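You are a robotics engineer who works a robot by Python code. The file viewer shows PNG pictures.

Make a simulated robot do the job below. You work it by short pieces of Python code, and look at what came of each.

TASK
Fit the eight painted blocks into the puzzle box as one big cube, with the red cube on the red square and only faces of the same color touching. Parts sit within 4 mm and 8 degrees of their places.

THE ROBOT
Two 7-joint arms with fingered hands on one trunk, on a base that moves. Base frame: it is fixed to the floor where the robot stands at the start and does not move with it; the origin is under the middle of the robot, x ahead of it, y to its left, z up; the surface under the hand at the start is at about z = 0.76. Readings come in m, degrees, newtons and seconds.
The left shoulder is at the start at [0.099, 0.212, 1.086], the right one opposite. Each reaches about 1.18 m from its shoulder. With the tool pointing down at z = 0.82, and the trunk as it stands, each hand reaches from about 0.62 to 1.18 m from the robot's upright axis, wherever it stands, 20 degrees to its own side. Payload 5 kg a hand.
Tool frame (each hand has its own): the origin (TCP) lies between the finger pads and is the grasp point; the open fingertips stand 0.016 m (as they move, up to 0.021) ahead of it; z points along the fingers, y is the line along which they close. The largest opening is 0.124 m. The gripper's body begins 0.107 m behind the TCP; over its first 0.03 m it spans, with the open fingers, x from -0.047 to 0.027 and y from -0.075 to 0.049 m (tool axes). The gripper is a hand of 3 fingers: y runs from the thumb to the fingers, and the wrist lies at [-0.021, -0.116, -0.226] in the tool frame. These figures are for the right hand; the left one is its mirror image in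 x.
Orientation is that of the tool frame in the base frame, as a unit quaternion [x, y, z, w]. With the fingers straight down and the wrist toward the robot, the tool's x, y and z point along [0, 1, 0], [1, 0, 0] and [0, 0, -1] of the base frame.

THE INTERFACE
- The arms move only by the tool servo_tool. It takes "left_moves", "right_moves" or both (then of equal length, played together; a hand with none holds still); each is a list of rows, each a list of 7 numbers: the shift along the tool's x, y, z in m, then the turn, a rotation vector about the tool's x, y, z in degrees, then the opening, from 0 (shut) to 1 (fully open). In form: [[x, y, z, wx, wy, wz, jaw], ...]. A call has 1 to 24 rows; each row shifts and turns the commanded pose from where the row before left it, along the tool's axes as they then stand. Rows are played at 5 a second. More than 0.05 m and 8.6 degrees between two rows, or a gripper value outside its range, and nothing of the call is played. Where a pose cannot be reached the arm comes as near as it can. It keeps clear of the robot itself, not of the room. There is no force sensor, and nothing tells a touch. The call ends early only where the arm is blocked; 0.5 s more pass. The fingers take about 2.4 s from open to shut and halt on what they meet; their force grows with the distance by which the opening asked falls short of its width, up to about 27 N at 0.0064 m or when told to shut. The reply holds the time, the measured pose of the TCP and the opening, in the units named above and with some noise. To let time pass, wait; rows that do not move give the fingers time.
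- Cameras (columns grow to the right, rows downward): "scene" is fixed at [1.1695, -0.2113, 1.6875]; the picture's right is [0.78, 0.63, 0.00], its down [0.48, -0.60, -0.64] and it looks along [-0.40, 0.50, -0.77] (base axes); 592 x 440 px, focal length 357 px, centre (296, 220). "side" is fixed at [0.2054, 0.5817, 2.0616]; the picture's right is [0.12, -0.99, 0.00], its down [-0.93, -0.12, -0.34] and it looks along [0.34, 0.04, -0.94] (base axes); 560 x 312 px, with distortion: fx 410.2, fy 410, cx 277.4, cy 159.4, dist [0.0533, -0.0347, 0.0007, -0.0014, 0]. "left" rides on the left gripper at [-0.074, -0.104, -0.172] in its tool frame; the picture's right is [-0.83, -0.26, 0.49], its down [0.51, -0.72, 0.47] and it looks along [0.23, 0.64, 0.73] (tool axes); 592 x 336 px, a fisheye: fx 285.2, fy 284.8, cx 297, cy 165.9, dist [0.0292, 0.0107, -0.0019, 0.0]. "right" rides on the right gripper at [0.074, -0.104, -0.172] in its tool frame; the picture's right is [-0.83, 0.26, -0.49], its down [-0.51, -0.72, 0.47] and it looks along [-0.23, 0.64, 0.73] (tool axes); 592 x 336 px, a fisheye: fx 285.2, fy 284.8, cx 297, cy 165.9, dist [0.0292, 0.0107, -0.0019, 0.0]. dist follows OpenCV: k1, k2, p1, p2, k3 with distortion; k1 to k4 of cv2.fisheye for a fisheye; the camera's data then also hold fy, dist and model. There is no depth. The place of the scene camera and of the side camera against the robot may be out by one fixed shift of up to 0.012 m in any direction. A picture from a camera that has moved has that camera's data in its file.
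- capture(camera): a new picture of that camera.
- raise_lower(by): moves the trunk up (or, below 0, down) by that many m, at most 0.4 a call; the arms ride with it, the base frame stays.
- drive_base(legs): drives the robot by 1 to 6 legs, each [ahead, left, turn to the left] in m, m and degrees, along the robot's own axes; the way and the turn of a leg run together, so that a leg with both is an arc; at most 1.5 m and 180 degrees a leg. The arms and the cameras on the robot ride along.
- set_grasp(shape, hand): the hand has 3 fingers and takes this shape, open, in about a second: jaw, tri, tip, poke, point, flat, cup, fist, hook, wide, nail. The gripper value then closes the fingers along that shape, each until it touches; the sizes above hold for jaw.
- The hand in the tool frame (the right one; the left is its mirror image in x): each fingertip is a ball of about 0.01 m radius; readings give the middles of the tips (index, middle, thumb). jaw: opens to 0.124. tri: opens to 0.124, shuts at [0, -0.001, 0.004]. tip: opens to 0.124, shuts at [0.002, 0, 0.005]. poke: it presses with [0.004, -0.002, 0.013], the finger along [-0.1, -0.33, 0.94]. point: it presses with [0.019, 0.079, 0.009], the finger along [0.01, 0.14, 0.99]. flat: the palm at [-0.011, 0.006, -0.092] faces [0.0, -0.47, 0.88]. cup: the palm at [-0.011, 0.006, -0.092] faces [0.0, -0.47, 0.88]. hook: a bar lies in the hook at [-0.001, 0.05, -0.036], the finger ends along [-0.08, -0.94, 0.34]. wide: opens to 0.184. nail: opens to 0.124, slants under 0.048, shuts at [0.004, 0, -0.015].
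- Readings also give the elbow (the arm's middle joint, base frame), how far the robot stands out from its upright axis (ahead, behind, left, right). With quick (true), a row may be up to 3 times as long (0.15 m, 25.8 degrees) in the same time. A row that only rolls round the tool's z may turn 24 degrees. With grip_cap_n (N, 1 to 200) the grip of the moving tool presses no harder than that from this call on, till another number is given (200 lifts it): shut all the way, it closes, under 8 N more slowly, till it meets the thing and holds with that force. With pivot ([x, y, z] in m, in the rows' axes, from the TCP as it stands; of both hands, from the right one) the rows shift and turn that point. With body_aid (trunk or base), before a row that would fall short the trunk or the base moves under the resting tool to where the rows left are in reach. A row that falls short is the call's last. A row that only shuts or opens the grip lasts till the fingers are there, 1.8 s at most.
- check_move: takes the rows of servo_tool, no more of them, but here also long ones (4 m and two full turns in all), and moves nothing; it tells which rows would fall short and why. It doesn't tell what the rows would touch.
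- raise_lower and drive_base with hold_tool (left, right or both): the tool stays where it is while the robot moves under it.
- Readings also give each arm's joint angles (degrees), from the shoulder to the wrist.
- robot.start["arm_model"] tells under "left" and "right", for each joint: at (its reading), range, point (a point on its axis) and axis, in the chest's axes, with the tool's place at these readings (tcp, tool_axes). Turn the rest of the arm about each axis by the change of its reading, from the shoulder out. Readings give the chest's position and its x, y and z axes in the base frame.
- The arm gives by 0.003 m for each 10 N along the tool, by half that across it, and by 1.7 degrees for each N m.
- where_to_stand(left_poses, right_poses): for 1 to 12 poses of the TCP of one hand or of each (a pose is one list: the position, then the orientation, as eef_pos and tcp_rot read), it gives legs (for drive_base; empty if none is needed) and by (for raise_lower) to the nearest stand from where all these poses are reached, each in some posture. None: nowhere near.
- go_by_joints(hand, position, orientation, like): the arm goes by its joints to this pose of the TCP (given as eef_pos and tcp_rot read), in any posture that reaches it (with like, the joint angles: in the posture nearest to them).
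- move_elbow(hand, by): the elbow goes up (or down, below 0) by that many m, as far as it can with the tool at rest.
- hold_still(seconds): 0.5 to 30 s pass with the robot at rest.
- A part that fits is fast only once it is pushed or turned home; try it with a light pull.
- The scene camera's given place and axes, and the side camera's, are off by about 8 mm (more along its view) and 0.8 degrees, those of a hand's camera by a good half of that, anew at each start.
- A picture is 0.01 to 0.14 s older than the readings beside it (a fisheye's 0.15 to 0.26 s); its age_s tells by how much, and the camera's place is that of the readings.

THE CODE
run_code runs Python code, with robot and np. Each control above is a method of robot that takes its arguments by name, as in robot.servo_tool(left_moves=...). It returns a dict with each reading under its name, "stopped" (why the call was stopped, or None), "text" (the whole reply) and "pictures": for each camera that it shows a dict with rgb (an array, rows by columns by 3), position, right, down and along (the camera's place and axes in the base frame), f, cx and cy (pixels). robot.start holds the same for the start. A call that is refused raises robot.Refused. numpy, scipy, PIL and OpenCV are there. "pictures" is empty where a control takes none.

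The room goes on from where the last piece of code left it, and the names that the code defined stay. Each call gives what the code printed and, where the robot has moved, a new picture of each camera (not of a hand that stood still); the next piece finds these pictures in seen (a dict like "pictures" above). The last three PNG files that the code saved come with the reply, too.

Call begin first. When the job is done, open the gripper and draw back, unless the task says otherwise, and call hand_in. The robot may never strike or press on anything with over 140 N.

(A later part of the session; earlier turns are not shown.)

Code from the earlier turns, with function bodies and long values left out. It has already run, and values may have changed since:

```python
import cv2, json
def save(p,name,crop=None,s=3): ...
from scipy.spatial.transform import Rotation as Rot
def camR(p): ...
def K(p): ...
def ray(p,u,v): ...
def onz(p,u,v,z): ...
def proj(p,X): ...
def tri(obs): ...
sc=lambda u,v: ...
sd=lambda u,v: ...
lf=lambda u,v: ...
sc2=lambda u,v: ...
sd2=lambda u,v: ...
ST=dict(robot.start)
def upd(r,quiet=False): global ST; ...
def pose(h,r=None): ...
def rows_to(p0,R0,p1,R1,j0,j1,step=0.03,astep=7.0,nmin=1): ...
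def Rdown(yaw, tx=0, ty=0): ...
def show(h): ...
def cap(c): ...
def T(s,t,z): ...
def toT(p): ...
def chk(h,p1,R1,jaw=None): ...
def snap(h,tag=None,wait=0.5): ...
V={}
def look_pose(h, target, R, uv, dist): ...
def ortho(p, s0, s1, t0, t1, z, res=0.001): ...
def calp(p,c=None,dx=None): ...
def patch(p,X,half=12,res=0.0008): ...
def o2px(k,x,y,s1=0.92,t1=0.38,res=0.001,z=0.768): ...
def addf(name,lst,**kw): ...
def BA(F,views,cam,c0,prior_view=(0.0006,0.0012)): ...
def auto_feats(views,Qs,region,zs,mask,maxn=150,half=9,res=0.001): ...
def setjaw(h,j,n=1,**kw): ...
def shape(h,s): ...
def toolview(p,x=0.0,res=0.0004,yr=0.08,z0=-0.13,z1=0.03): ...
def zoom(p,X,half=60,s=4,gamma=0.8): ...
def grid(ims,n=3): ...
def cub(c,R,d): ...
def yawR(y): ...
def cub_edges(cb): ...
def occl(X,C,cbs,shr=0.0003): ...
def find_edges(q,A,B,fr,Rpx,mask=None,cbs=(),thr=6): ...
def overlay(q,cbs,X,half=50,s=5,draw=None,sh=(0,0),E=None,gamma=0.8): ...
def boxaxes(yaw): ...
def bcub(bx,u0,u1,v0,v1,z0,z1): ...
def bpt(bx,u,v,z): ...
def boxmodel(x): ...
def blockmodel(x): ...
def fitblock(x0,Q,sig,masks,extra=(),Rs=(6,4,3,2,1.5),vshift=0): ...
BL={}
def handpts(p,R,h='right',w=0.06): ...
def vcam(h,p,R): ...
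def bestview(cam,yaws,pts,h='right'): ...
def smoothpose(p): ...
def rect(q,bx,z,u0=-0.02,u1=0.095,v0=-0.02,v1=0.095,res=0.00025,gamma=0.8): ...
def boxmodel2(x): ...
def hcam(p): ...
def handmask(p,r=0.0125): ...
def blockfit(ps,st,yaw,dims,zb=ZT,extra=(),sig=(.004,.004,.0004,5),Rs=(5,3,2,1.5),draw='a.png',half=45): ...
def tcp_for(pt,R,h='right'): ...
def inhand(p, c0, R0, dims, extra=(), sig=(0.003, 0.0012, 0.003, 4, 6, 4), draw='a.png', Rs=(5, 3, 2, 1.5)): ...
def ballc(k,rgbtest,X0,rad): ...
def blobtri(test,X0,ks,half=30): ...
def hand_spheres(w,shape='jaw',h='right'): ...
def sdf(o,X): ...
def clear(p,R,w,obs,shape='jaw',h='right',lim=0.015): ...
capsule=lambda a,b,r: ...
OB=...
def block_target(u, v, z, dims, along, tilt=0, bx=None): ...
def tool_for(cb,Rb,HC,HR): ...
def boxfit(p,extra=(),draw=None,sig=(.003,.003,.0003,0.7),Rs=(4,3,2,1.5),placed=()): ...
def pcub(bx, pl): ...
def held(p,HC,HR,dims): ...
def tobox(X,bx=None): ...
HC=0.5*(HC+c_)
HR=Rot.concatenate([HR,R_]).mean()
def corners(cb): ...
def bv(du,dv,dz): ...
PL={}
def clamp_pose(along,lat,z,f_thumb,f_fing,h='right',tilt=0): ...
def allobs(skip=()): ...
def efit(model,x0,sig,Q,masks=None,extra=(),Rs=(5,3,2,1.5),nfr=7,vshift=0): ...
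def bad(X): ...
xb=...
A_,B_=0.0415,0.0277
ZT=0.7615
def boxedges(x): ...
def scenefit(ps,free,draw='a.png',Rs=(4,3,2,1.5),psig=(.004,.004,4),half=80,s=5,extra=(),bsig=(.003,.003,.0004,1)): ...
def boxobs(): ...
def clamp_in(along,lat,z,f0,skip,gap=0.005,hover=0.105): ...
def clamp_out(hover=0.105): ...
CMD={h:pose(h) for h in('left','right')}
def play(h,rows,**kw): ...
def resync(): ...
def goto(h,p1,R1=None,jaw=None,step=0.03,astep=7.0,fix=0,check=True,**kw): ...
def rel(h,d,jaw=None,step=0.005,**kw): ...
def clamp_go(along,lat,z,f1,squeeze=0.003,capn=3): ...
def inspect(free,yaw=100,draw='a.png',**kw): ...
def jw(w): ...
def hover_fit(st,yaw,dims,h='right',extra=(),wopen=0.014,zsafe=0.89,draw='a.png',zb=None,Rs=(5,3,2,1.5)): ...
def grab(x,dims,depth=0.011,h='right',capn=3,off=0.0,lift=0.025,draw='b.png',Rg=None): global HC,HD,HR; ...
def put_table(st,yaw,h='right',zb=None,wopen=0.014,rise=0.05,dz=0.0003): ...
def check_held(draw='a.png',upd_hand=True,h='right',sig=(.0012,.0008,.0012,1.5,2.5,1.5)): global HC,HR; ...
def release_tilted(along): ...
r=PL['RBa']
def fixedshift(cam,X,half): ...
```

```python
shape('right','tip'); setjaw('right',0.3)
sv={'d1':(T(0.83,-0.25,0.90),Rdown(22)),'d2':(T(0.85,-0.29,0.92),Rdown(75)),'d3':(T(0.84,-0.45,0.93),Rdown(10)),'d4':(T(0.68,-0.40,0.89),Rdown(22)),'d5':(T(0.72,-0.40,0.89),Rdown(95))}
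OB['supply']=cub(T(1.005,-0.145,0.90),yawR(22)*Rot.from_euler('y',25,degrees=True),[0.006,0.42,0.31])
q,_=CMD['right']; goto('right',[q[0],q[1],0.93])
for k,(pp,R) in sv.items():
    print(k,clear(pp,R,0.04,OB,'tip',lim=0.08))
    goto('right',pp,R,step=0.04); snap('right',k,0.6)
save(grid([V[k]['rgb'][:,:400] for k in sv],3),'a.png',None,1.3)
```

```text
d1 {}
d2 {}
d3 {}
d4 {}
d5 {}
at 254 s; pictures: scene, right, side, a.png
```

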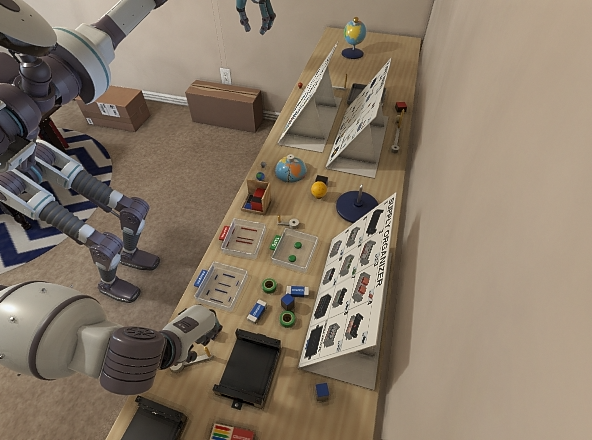

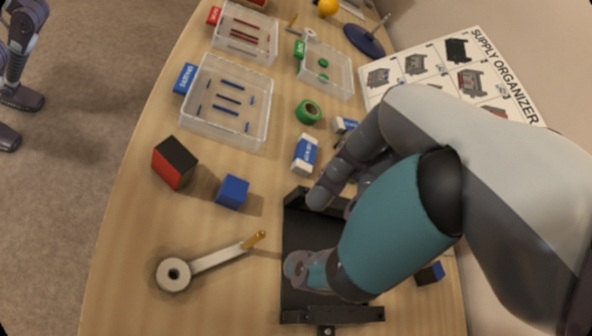

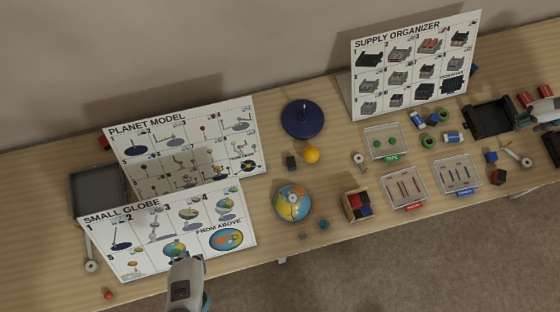

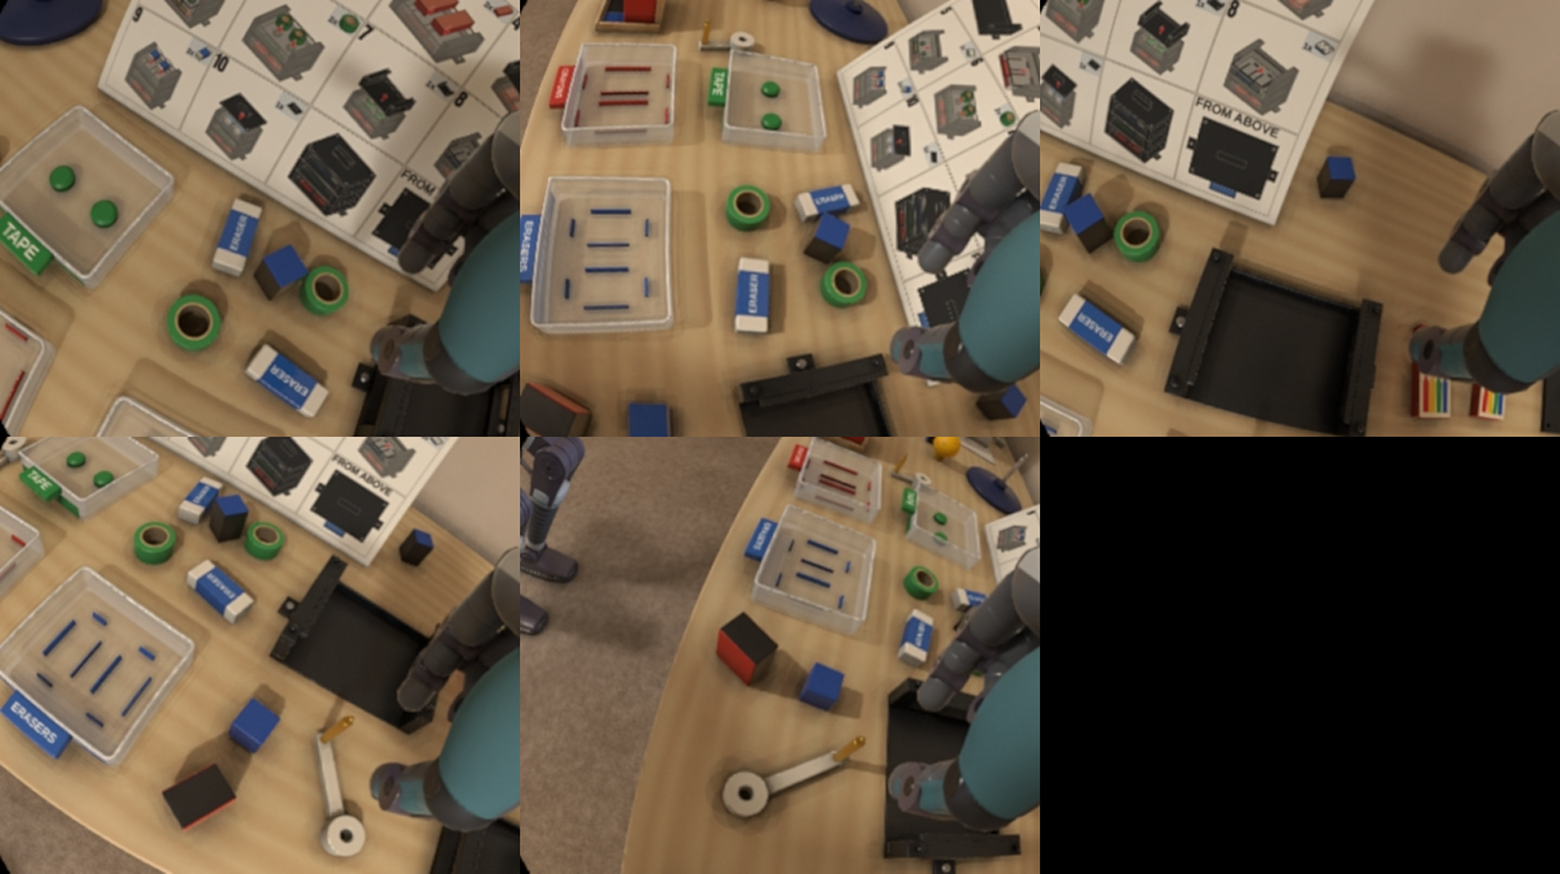

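```python
offs={'d1':(0,0),'d2':(520,0),'d3':(1040,0),'d4':(0,437),'d5':(520,437)}
def ob(k,x,y): return (hcam(V[k]),(x-offs[k][0])/1.3-0.12,(y-offs[k][1])/1.3-0.12)
def tt(name,*l):
    X,e=tri([ob(*a) for a in l]); print(name,toT(X),np.abs(e).max()); return toT(X)
tt('BB2 top',('d1',284,268),('d2',832,235),('d3',1083,213),('d4',229,507))
tt('BB3 top',('d2',1013,402),('d3',1340,168),('d4',422,541))
tt('B top',('d4',255,718),('d5',823,678))
tt('RB2 top',('d4',198,794),('d5',748,640))
tt('tape1',('d1',194,319),('d2',748,204),('d4',155,537),('d5',922,578))
tt('tape2',('d1',326,287),('d2',846,281),('d3',1136,233),('d4',265,535))
tt('eraser1',('d1',238,236),('d2',829,200),('d4',200,497))
tt('eraser2',('d1',287,378),('d2',753,292),('d3',1097,325),('d4',220,587),('d5',917,635))
tt('pin2',('d4',350,718),('d5',863,739)); tt('hub2',('d4',346,836),('d5',745,794))
tt('sign BR',('d3',1276,221),('d4',367,563))
tt('tray corner',('d3',1218,250),('d4',336,557),('d2',884,355))
for k,x,y in [('d3',1372,0),('d3',1320,110)]:
    q,u,v=ob(k,x,y); print(toT(q['position']),toT(ray(q,u,v)))
O1=ortho(hcam(V['d4']),0.55,1.08,-0.5,-0.1,ZT+0.02,0.0007)[0]; O2=ortho(hcam(V['d3']),0.55,1.08,-0.5,-0.1,ZT+0.02,0.0007)[0];O3=ortho(hcam(V['d1']),0.55,1.08,-0.5,-0.1,ZT+0.02,0.0007)[0]
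save(np.hstack([O1,O2,O3]),'a.png',None,0.9)
```

```text
BB2 top [ 0.8606 -0.193   0.7956] 2.4
BB3 top [ 1.0114 -0.3961  0.7935] 1.9
B top [ 0.685  -0.3264  0.7892] 1.2
RB2 top [ 0.6153 -0.316   0.7958] 0.2
tape1 [ 0.7905 -0.152   0.7782] 1.1
tape2 [ 0.8724 -0.2356  0.7764] 1.0
eraser1 [ 0.8752 -0.1465  0.7731] 1.6
eraser2 [ 0.7861 -0.2359  0.772 ] 1.2
pin2 [ 0.7095 -0.3855  0.8224] 0.9
hub2 [ 0.639  -0.4306  0.7745] 0.6
sign BR [ 0.9424 -0.3499  0.7625] 1.0
tray corner [ 0.8782 -0.3132  0.7988] 1.4
[ 0.7578 -0.3518  1.0949] [ 0.9069  0.0115 -0.4213]
[ 0.7578 -0.3518  1.0949] [ 0.731   0.0053 -0.6824]
at 254 s; pictures: a.png
```

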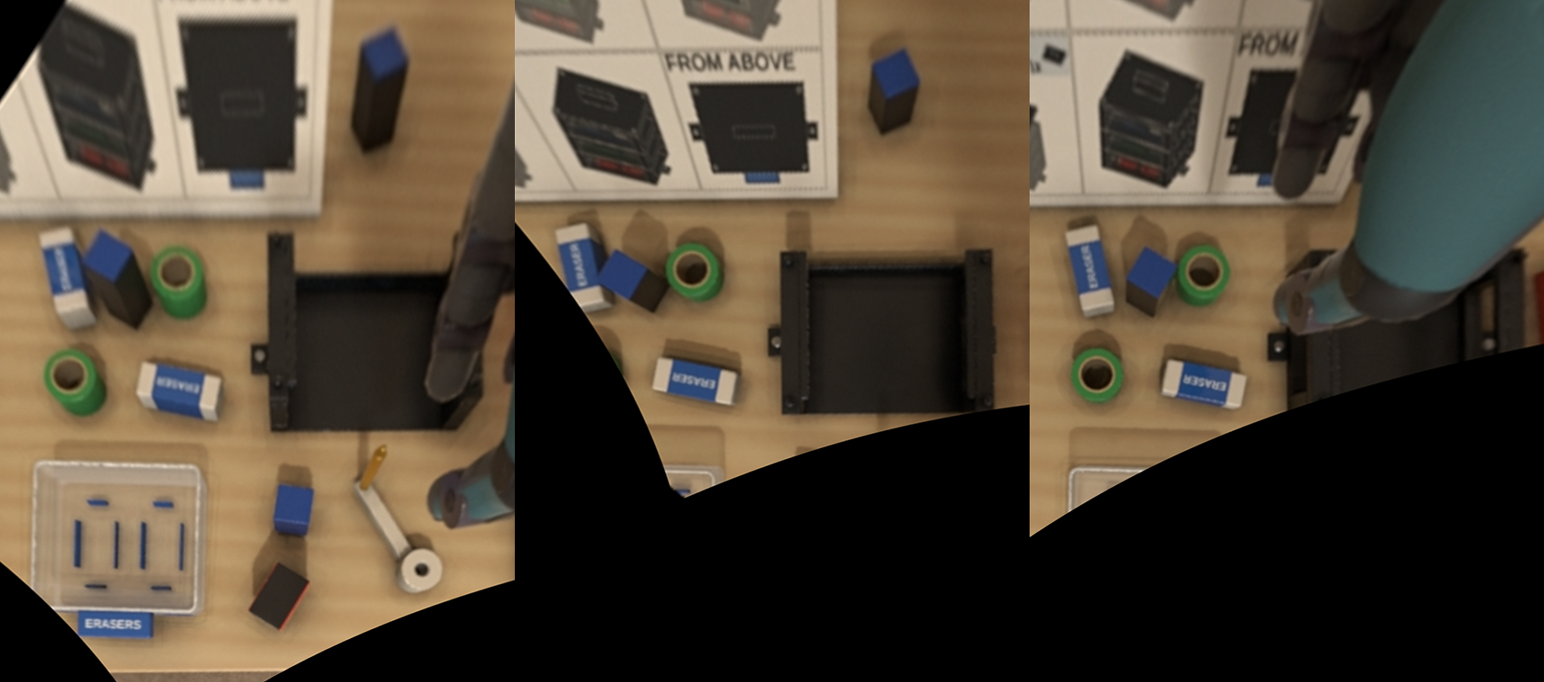

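```python
ims=[]
for n,x0,ks in [('RB2',[0.613,-0.316,ZT,-8,A_,B_,A_],['d4','d5']),('B',[0.684,-0.326,ZT,20,B_,B_,B_],['d4','d5']),('BB2',[0.856,-0.194,ZT,-15,B_,B_,A_],['d1','d2','d3','d4']),('BB3',[1.003,-0.396,ZT,-35,B_,B_,A_],['d3','d4','d2'])]:
    Qn=[calp(smoothpose(V[k])) for k in ks]; best=None
    for dy in ((0,) if n in('RB2','B') else (-20,0,20)):
        x00=np.array(x0); x00[3]+=dy
        x,info=efit(blockmodel,x00,[.005,.005,.001,12,.002,.002,.003],Qn,[handmask(V[k]) for k in ks],(),(6,4,3,2,1.5),vshift=0.7)
        if best is None or info['rms']<best[1]['rms']: best=(x,info)
    x,info=best; BL[n]=x; print(n,x,info); cb=blockmodel(x)[1]
    ims+=[overlay(q,cb,cb[0][0],36,5,sh=sh) for q,sh in zip(Qn,info['sh'])]
save(grid(ims,4),'a.png',None,1)
```

```text
RB2 [  0.6146  -0.3162   0.761  -10.0103   0.041    0.0262   0.0413] {'rms': 0.34, 'n': [42, 58], 'sh': [[-0.3, -0.2], [-0.1, 0.6]]}
B [ 0.6861 -0.3271  0.7612 13.2674  0.0273  0.0272  0.0261] {'rms': 0.22, 'n': [64, 61], 'sh': [[-0.2, -0.1], [0.0, 0.4]]}
BB2 [ 0.8598 -0.1927  0.7615 -9.0976  0.0273  0.0276  0.0396] {'rms': 0.22, 'n': [58, 60, 50, 60], 'sh': [[-0.2, 0.5], [0.6, 0.0], [0.3, -0.1], [-0.5, -0.3]]}
BB3 [  1.0051  -0.3926   0.7615 -43.2194   0.0267   0.0268   0.0398] {'rms': 0.17, 'n': [57, 59, 0], 'sh': [[0.2, -0.0], [-0.4, -0.2], [0.0, 0.0]]}
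at 254 s; pictures: a.png
```

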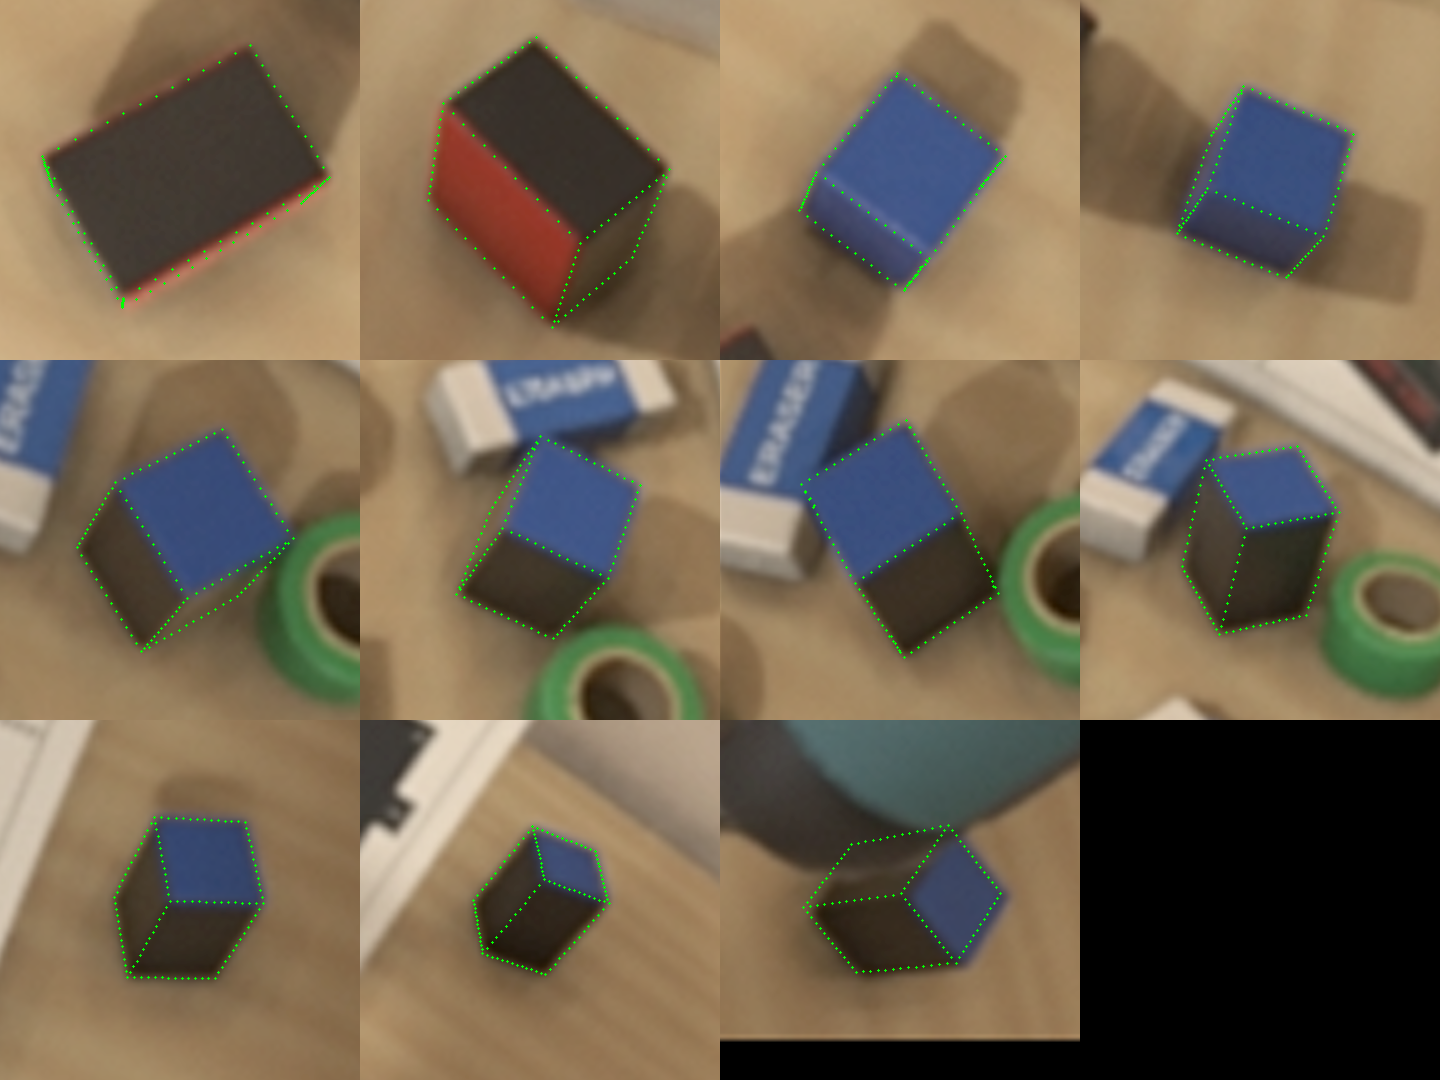

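```python
def tcub(x): return blockmodel(np.array(x,float))[1][0]
OB.update({'tape1':cub(T(.7905,-.152,.771),yawR(22),[.042,.042,.02]),'tape2':capsule(T(.871,-.235,.763),T(.871,-.235,.764),.0205),'eraser1':cub(T(.875,-.1465,.768),yawR(32),[.06,.026,.014]),
 'eraser2':cub(T(.786,-.236,.768),yawR(102),[.06,.026,.014]),'pin2':capsule(T(.7095,-.3855,.76),T(.7095,-.3855,.822),.004),'hub2':capsule(T(.639,-.4306,.762),T(.7095,-.3855,.762),.012),
 'erasertray':cub(T(.666,-.195,.777),yawR(22),[.11,.125,.034]),'blacktray':cub(T(.82,-.385,.781),yawR(22),[.125,.16,.04]),
 'supply':cub(T(1.007,-0.143,0.90),yawR(22)*Rot.from_euler('y',25,degrees=True),[0.008,0.416,0.31]),'supplyback':cub(T(1.06,-0.143,0.83),yawR(22),[0.10,0.416,0.14]),'wall':cub(T(1.19,0.3,1.2),yawR(22),[0.1,4,1.5])})
for n in('RB2','B','BB2','BB3','BB1'): OB['blk'+n]=tcub(BL[n])
def obs_wo(*n): return {k:v for k,v in allobs().items() if k not in n}
Rg=Rdown(-10); print(clear(tcp_for(T(.6146,-.3162,ZT+A_-0.011),Rg),Rg,0.056,obs_wo('blkRB2'),'tip',lim=0.03))
x,p=hover_fit((0.6146,-0.3162),-10,(A_,B_,A_))
```

```text
{'table': (19.5, 'index'), 'blkB': (11.6, 'index')}
block [ 0.6132 -0.3179  0.7615 -8.8883] {'rms': 0.23, 'n': [50], 'sh': [[0.0, 0.0]]}
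at 259 s; pictures: scene, right, side, a.png
```

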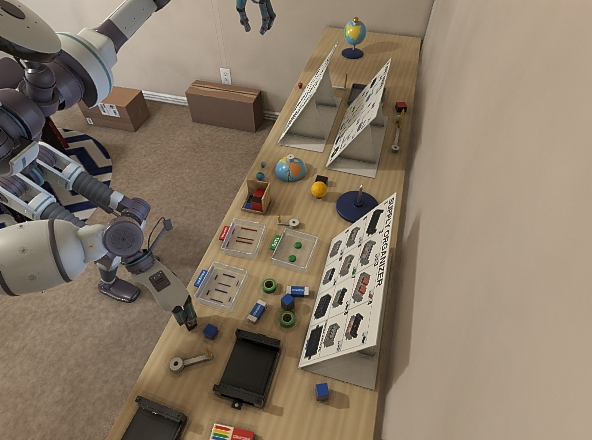

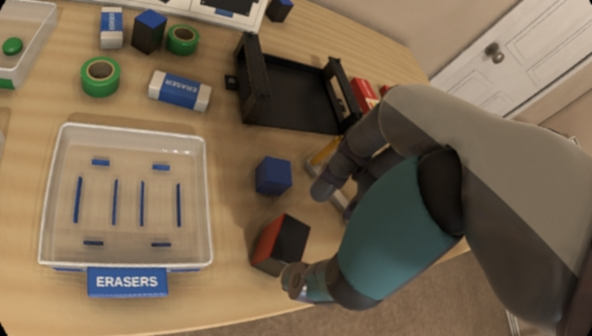

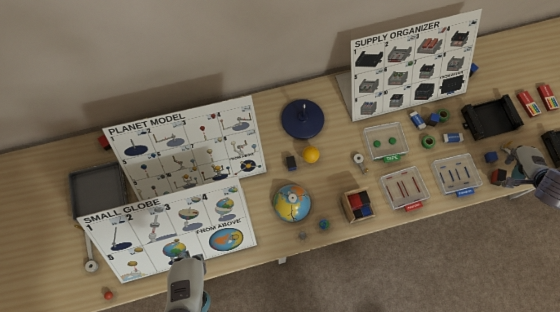

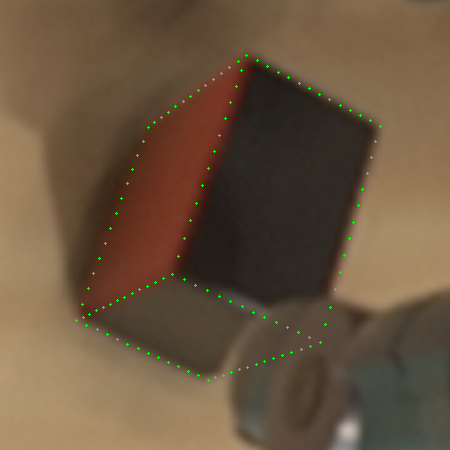

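```python
def grab(x,dims,depth=0.011,h='right',capn=3,lift=0.025,draw='b.png',Rg=None,pt_fn=None):
    global HC,HR,HD
    Rg=Rdown(x[3]) if Rg is None else Rg
    pt_fn=pt_fn or (lambda x:T(x[0],x[1],x[2]+dims[2]-depth))
    tgt=tcp_for(pt_fn(x),Rg,h)+0.5*(CMD[h][0]-pose(h)[0])
    goto(h,tgt,Rg,step=0.01)
    for it in range(2):
        p=snap(h,None,0.5); x2,info=blockfit([p],x[:2],x[3],dims,x[2],draw=None,sig=(.003,.003,.0003,1),Rs=(4,3,2,1.5))
        e=tcp_for(pt_fn(x2),p['R'],h)-p['tcp']; et=p['R'].inv().apply(e); print('before closing, off by (tool)',et.round(4),info['n'])
        if np.abs(et[:2]).max()<0.0013 and abs(et[2])<0.002: break
        rel(h,0.8*e)
    x=np.r_[x2[:2],x[2],0.5*(x[3]+x2[3])]
    setjaw(h,jw(dims[0]-0.0048),1,grip_cap_n=capn); upd(robot.hold_still(seconds=0.6))
    print('w',ST[h+'_width'],ST[h+'_fingertips'])
    if ST[h+'_width']<dims[0]-0.0045: raise RuntimeError('nothing held?')
    p0,R0=pose(h); HC=R0.inv().apply(T(x[0],x[1],x[2]+dims[2]/2)-p0); HR=R0.inv()*yawR(x[3]); HD=dims
    rel(h,[0,0,lift],step=0.007)
    p=snap(h,None,0.6); c_,R_,dr,info=inhand(p,HC,HR,dims,draw=draw,sig=(.002,.001,.002,2,4,2)); print('in hand',HC,'->',c_,dr.round(1),info,'w',ST[h+'_width'])
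    HC,HR=c_,R_
    if info['n'][0]<20: raise RuntimeError('poor in-hand fit')
    return p
p=grab(x,(A_,B_,A_)); del OB['blkRB2']
cb,Rb=block_target(0.066,0.0563,0.001,HD,'u',20); pt,Rt=tool_for(cb,Rb,HC,HR)
print(clear(pt,Rt,0.041,allobs(),'tip'),clear(pt,Rt,0.054,allobs(),'tip'))
q,_=CMD['right']; goto('right',[q[0],q[1],0.905],step=0.02)
goto('right',T(0.63,-0.08,0.905),Rdown(60),step=0.025,astep=6)
goto('right',[pt[0],pt[1],0.905],Rt,step=0.02,astep=6)
goto('right',pt+[0,0,0.05],Rt,step=0.015)
p,bx,hb=check_held()
```

```text
before closing, off by (tool) [ 0.002  -0.0006 -0.0014] [49]
before closing, off by (tool) [-0.0002  0.0006  0.0012] [48]
w 0.0389 [[0.0016, 0.0276, 0.0053], [-0.0129, -0.005, -0.0619], [-0.0002, -0.0319, 0.0041]]
in hand [ 0.0004 -0.0008  0.0154] -> [-0.0009 -0.0009  0.0161] [ 0.3  0.6 -0.9] {'rms': 0.15, 'n': [51], 'sh': [[0.0, 0.0]]} w 0.039
{'Lwall': (11.4, 'index'), 'Rlip': (13.7, 'thumb'), 'R': (9.1, 'index'), 'RBa': (12.1, 'index')} {'Lwall': (7.3, 'index'), 'R': (10.0, 'index')}
in hand [-0.001  -0.0013  0.0172] [ 0.9  0.5 -0.8] {'rms': 0.34, 'n': [56], 'sh': [[0.0, 0.0]]} w 0.0368
box [ 0.674   0.1835  0.7687 23.3081] {'rms': 0.25, 'n': [81], 'sh': [[0.0, 0.0]]}
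bottom corners (u,v,z) mm [[63.1, 42.3, 47.9], [63.5, 70.0, 47.9], [23.8, 42.9, 61.4], [24.3, 70.6, 61.5]]
at 274 s; pictures: scene, right, side, b.png, a.png
```

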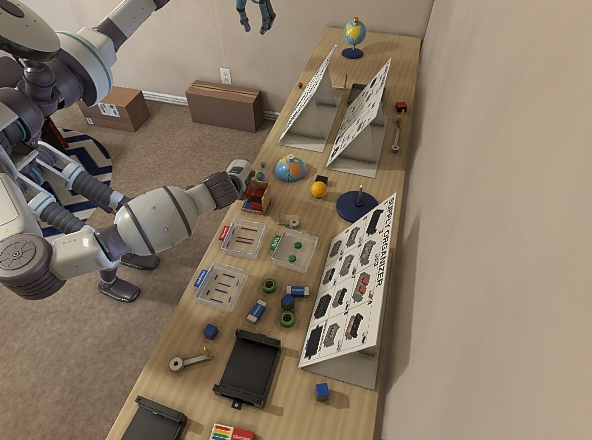

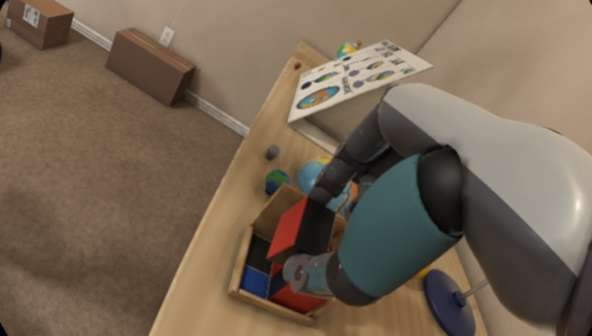

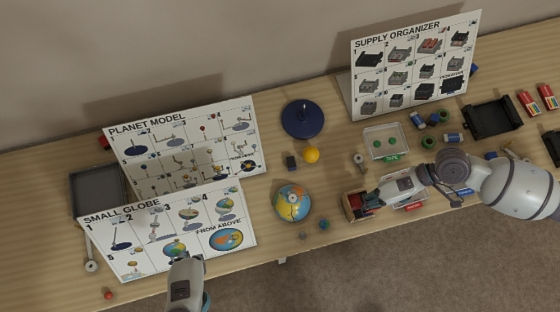

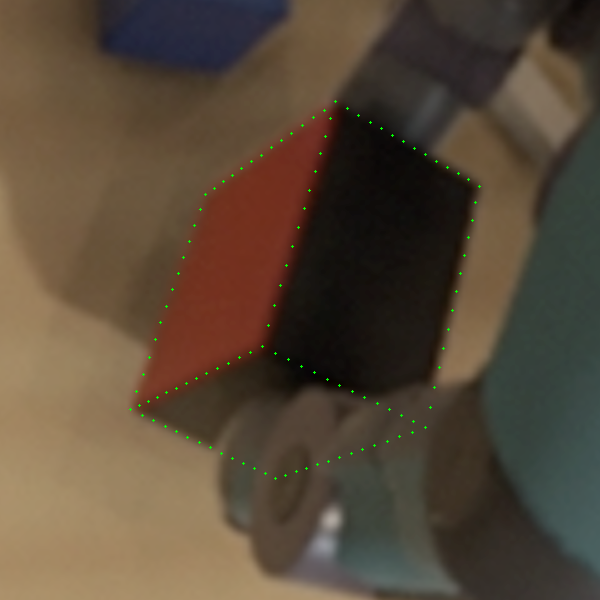

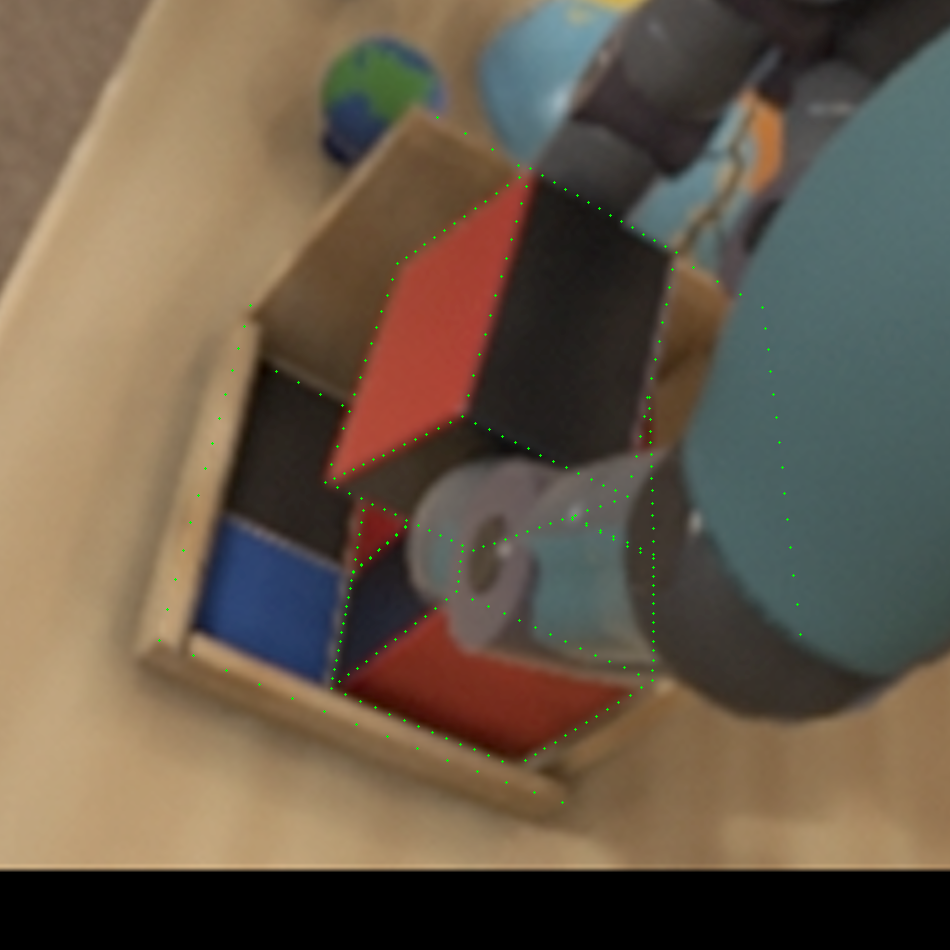

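```python
print(rel('right',bv(0.002,0,-0.034),step=0.005))
p,bx,hb=check_held()
```

```text
[ 0.0013 -0.0026 -0.0322]
in hand [-0.0011 -0.0013  0.0176] [0.7 0.3 0.1] {'rms': 0.33, 'n': [58], 'sh': [[0.0, 0.0]]} w 0.0368
box [ 0.6749  0.187   0.7686 22.9683] {'rms': 0.24, 'n': [26], 'sh': [[0.0, 0.0]]}
bottom corners (u,v,z) mm [[69.8, 42.9, 15.5], [70.4, 70.6, 15.7], [30.4, 43.7, 28.5], [31.0, 71.4, 28.8]]
at 277 s; pictures: scene, right, side, a.png
```

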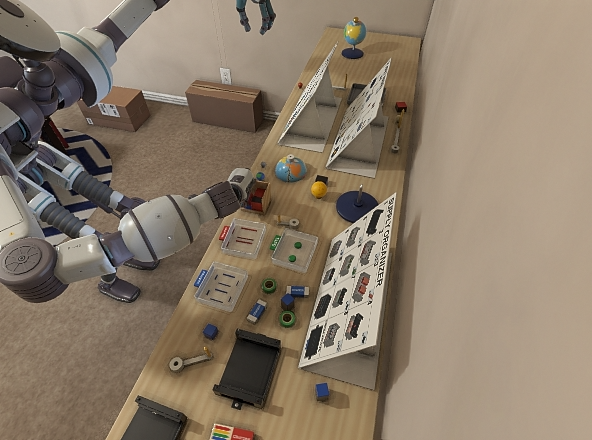

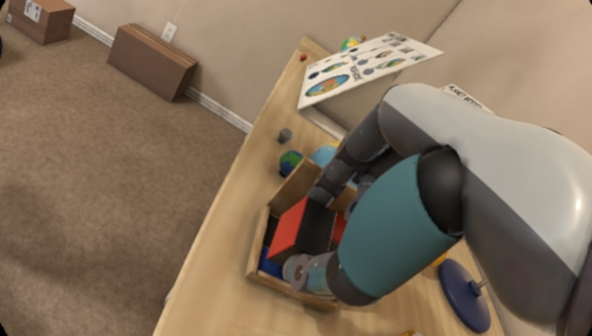

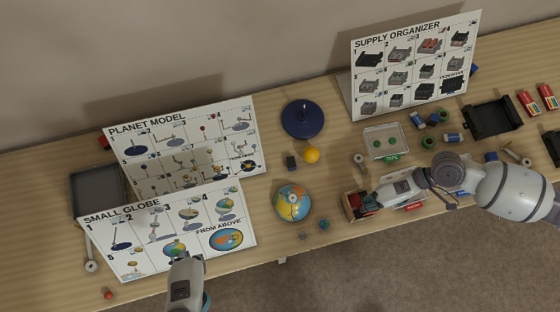

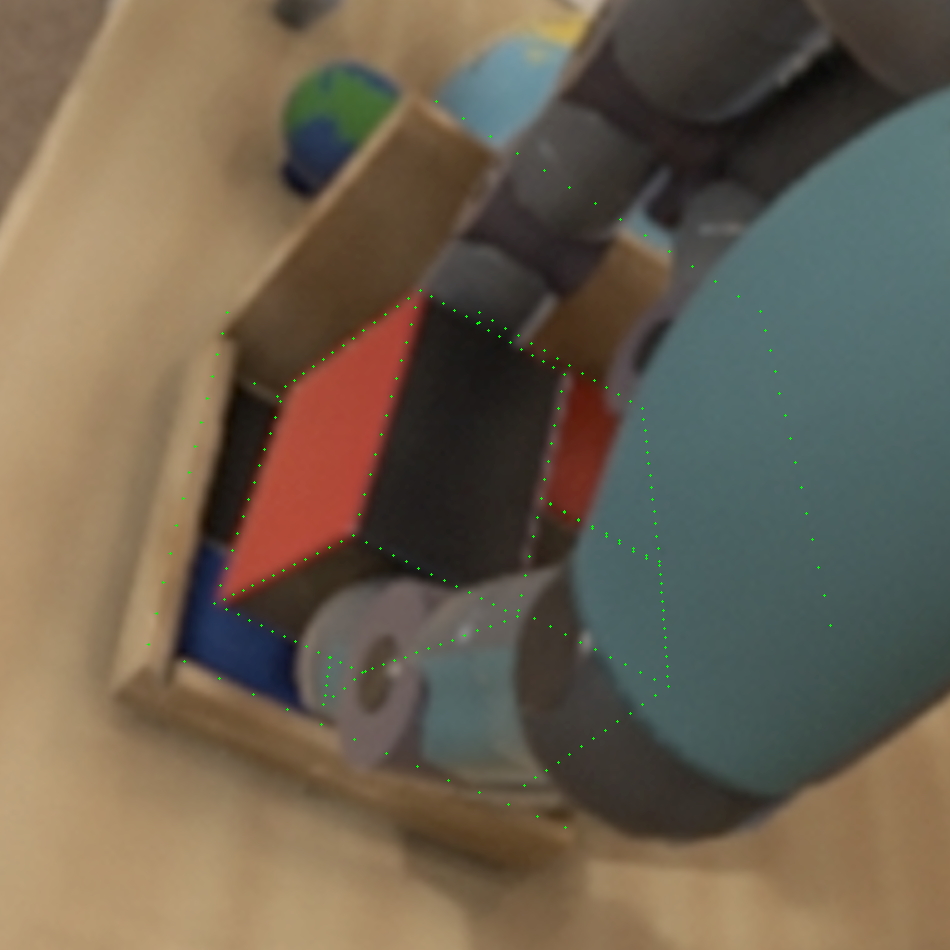

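```python
print(rel('right',bv(-0.003,-0.001,-0.003))); print(rel('right',bv(0,0,-0.0112),step=0.003))
p,bx,hb=check_held()
print('with stored box pose',(np.array([tobox(X) for X in corners(hb)])[::2]*1000).round(1).tolist())
```

```text
[ 0.0001  0.0024 -0.0028]
[ 0.0024  0.0005 -0.0131]
in hand [-0.0012 -0.0012  0.018 ] [ 0.2  0.1 -0. ] {'rms': 0.32, 'n': [55], 'sh': [[0.0, 0.0]]} w 0.0368
box [ 0.6759  0.1834  0.7686 23.5216] {'rms': 0.19, 'n': [21], 'sh': [[0.0, 0.0]]}
bottom corners (u,v,z) mm [[63.9, 40.9, -0.3], [64.3, 68.6, 0.0], [24.5, 41.2, 12.6], [24.8, 68.9, 12.9]]
with stored box pose [[65.1, 38.8, -0.3], [65.5, 66.5, 0.0], [25.7, 39.2, 12.6], [26.1, 66.9, 12.9]]
at 279 s; pictures: scene, right, side, a.png
```

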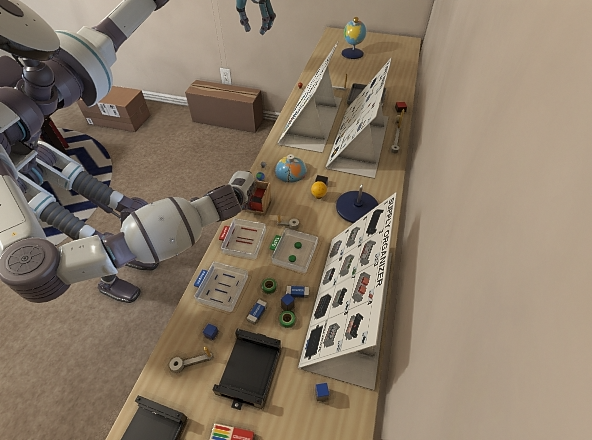

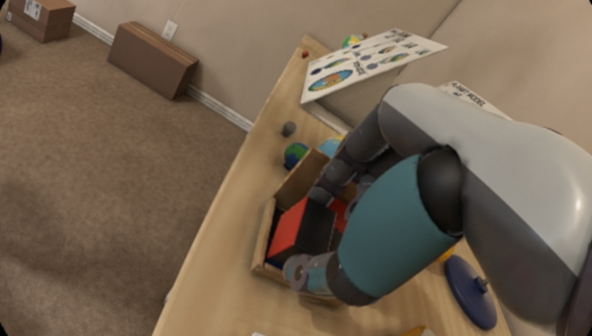

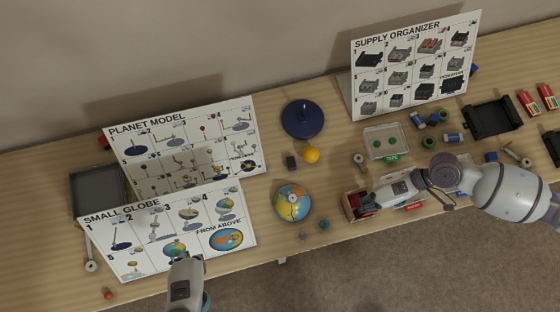

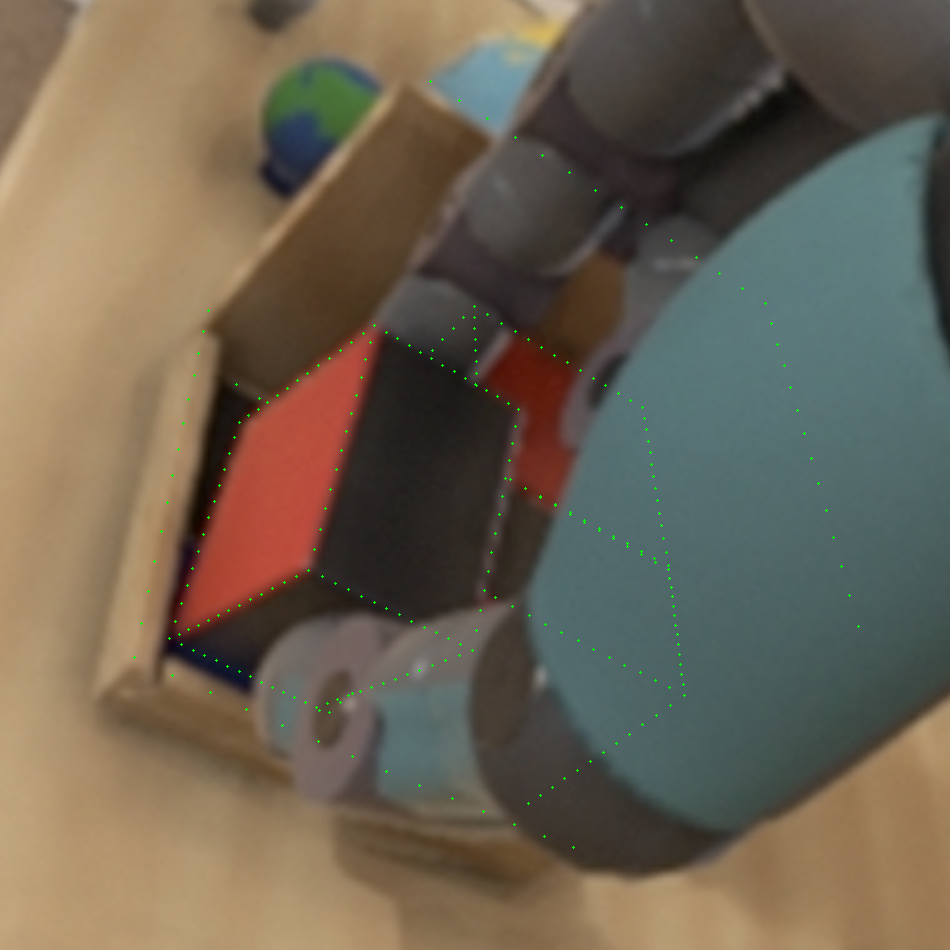

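```python
release_tilted('u')
PL['RBb']=np.array([0.046,0.055,0,0,A_,B_,A_])
p=inspect(['RBb'])
```

```text
RBb u 27.7..69.2 v 42.4..70.1 dyaw 1.6
box [ 0.6741  0.1844  0.7691 23.9146] {'rms': 0.32, 'n': [284], 'sh': [[0.0, 0.0]]}
at 287 s; pictures: scene, right, side, a.png
```

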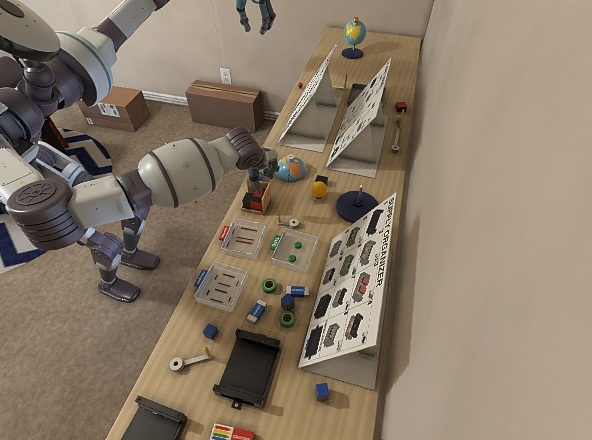

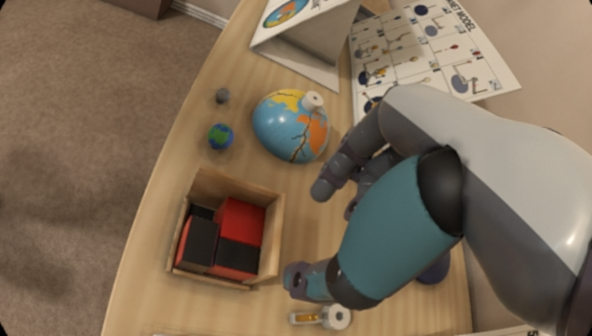

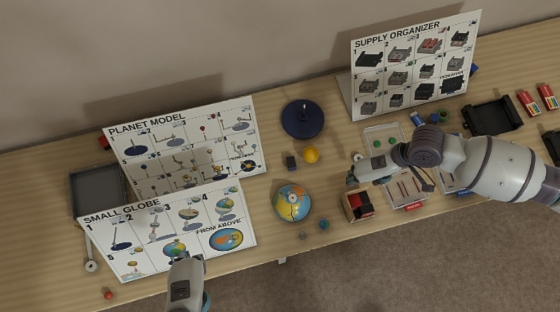

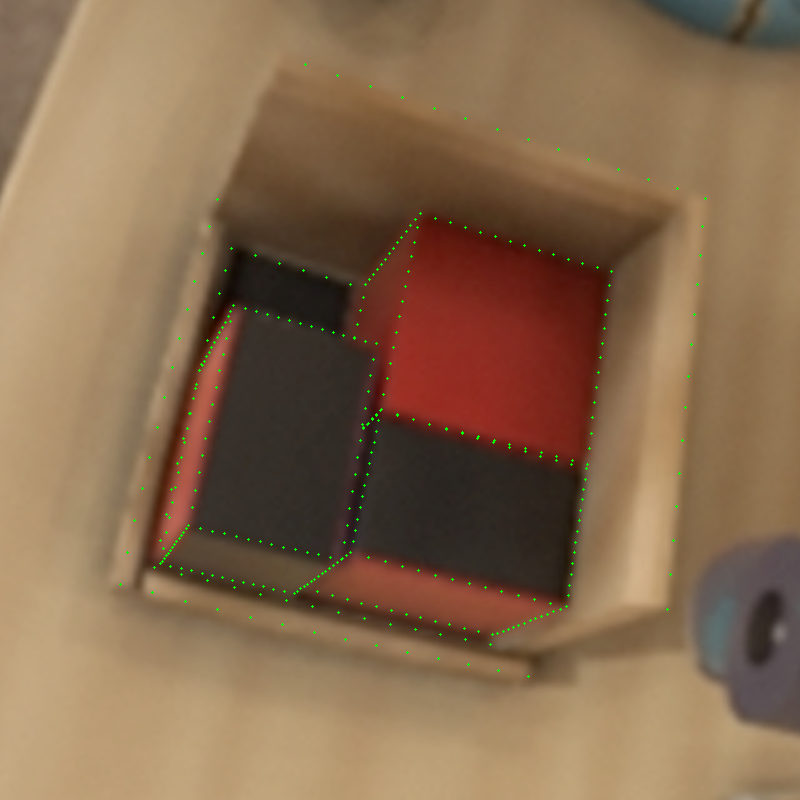

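```python
OB['earth']=capsule(T(.613,.272,.78),T(.613,.272,.78),.017)
shape('right','jaw')
r=PL['RBb']
clamp_in('u',0.0565,0.0225,r[0]+A_/2,['RBb'])
clamp_go('u',0.0565,0.022,A_-0.0015)
clamp_out()
PL['RBb'][0]=0.0195
p=inspect(['RBb','RBa','R'],psig=(.002,.002,2))
```

```text
clear {'Lwall': (3.7, 'index'), 'Rlip': (7.2, 'thumb'), 'Nlip': (11.2, 'index'), 'floor': (13.8, 'thumb'), 'R': (9.5, 'middle'), 'RBa': (12.3, 'thumb'), 'RBb': (4.2, 'thumb')}
[-0.0001  0.0007 -0.0008] [-0.0002 -0.0001 -0.0008]
asked 0.049 w 0.0513 0.045 [[0.0083, 0.0323, 0.005], [-0.016, 0.032, 0.0057], [-0.0003, -0.034, 0.005]] [-0.0008  0.0006  0.0011]
RBb u -2.8..38.7 v 42.8..70.5 dyaw -1.7
RBa u 38.0..65.7 v -0.8..40.7 dyaw -0.4
R u -3.3..38.2 v -1.0..40.5 dyaw -0.1
box [ 0.6757  0.183   0.7687 23.2925] {'rms': 0.33, 'n': [247], 'sh': [[0.0, 0.0]]}
at 299 s; pictures: scene, side, a.png
```

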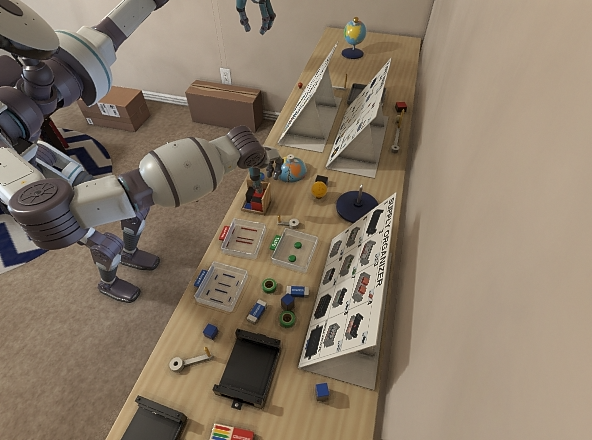

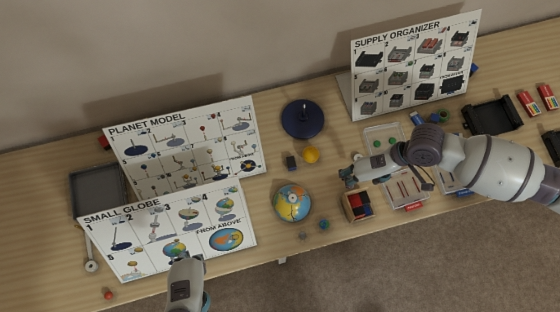

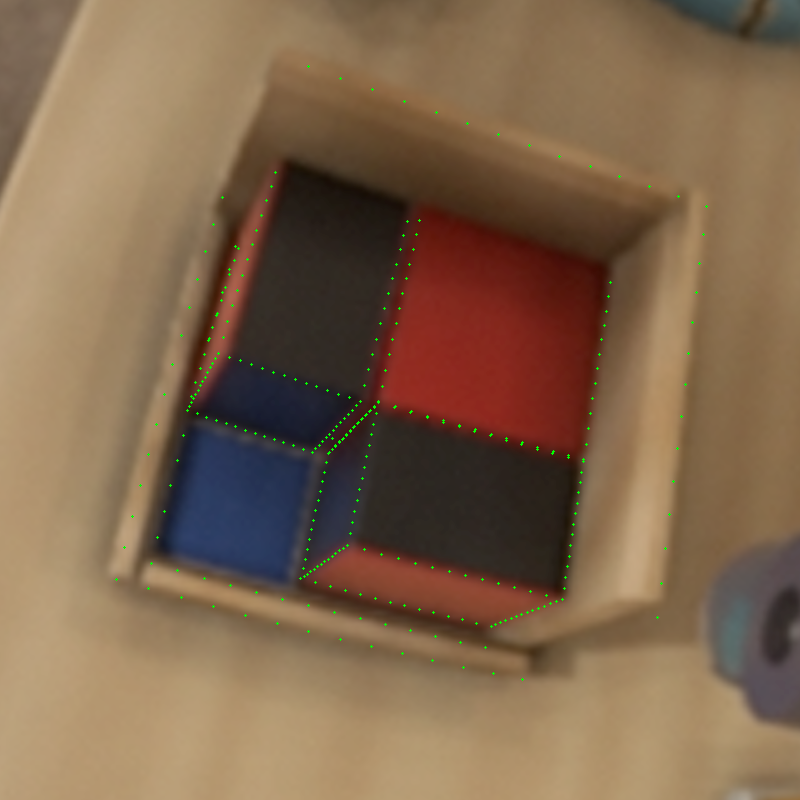

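```python
PL['R']=np.array([0.0193,0.0195,0,0,A_,A_,A_]); PL['RBa']=np.array([0.0543,0.0197,0,-0.5,B_,A_,A_]); PL['RBb']=np.array([0.0195,0.0565,0,-1.2,A_,B_,A_])
shape('right','tip')
Rg=Rdown(81); print(clear(tcp_for(T(.8598,-.1927,ZT+A_-0.007),Rg),Rg,0.042,obs_wo('blkBB2'),'tip',lim=0.04))
x,p=hover_fit((0.8598,-0.1927),81,(B_,B_,A_))
p=grab(x,(B_,B_,A_),depth=0.0075)
```

```text
{'table': (23.5, 'index'), 'tape2': (13.8, 'thumb'), 'eraser1': (11.0, 'index'), 'eraser2': (36.4, 'thumb')}
block [ 0.8598 -0.194   0.7614 79.9225] {'rms': 0.26, 'n': [48], 'sh': [[0.0, 0.0]]}
before closing, off by (tool) [0.0004 0.     0.0007] [49]
w 0.0265 [[0.002, 0.0206, 0.0051], [-0.0123, -0.0039, -0.0636], [0.0002, -0.0247, 0.0039]]
in hand [ 0.0012 -0.0005  0.0181] -> [ 0.0008 -0.0011  0.0188] [-1.4 -0.7 -1.1] {'rms': 0.21, 'n': [52], 'sh': [[0.0, 0.0]]} w 0.0265
at 311 s; pictures: scene, right, side, a.png, b.png
```

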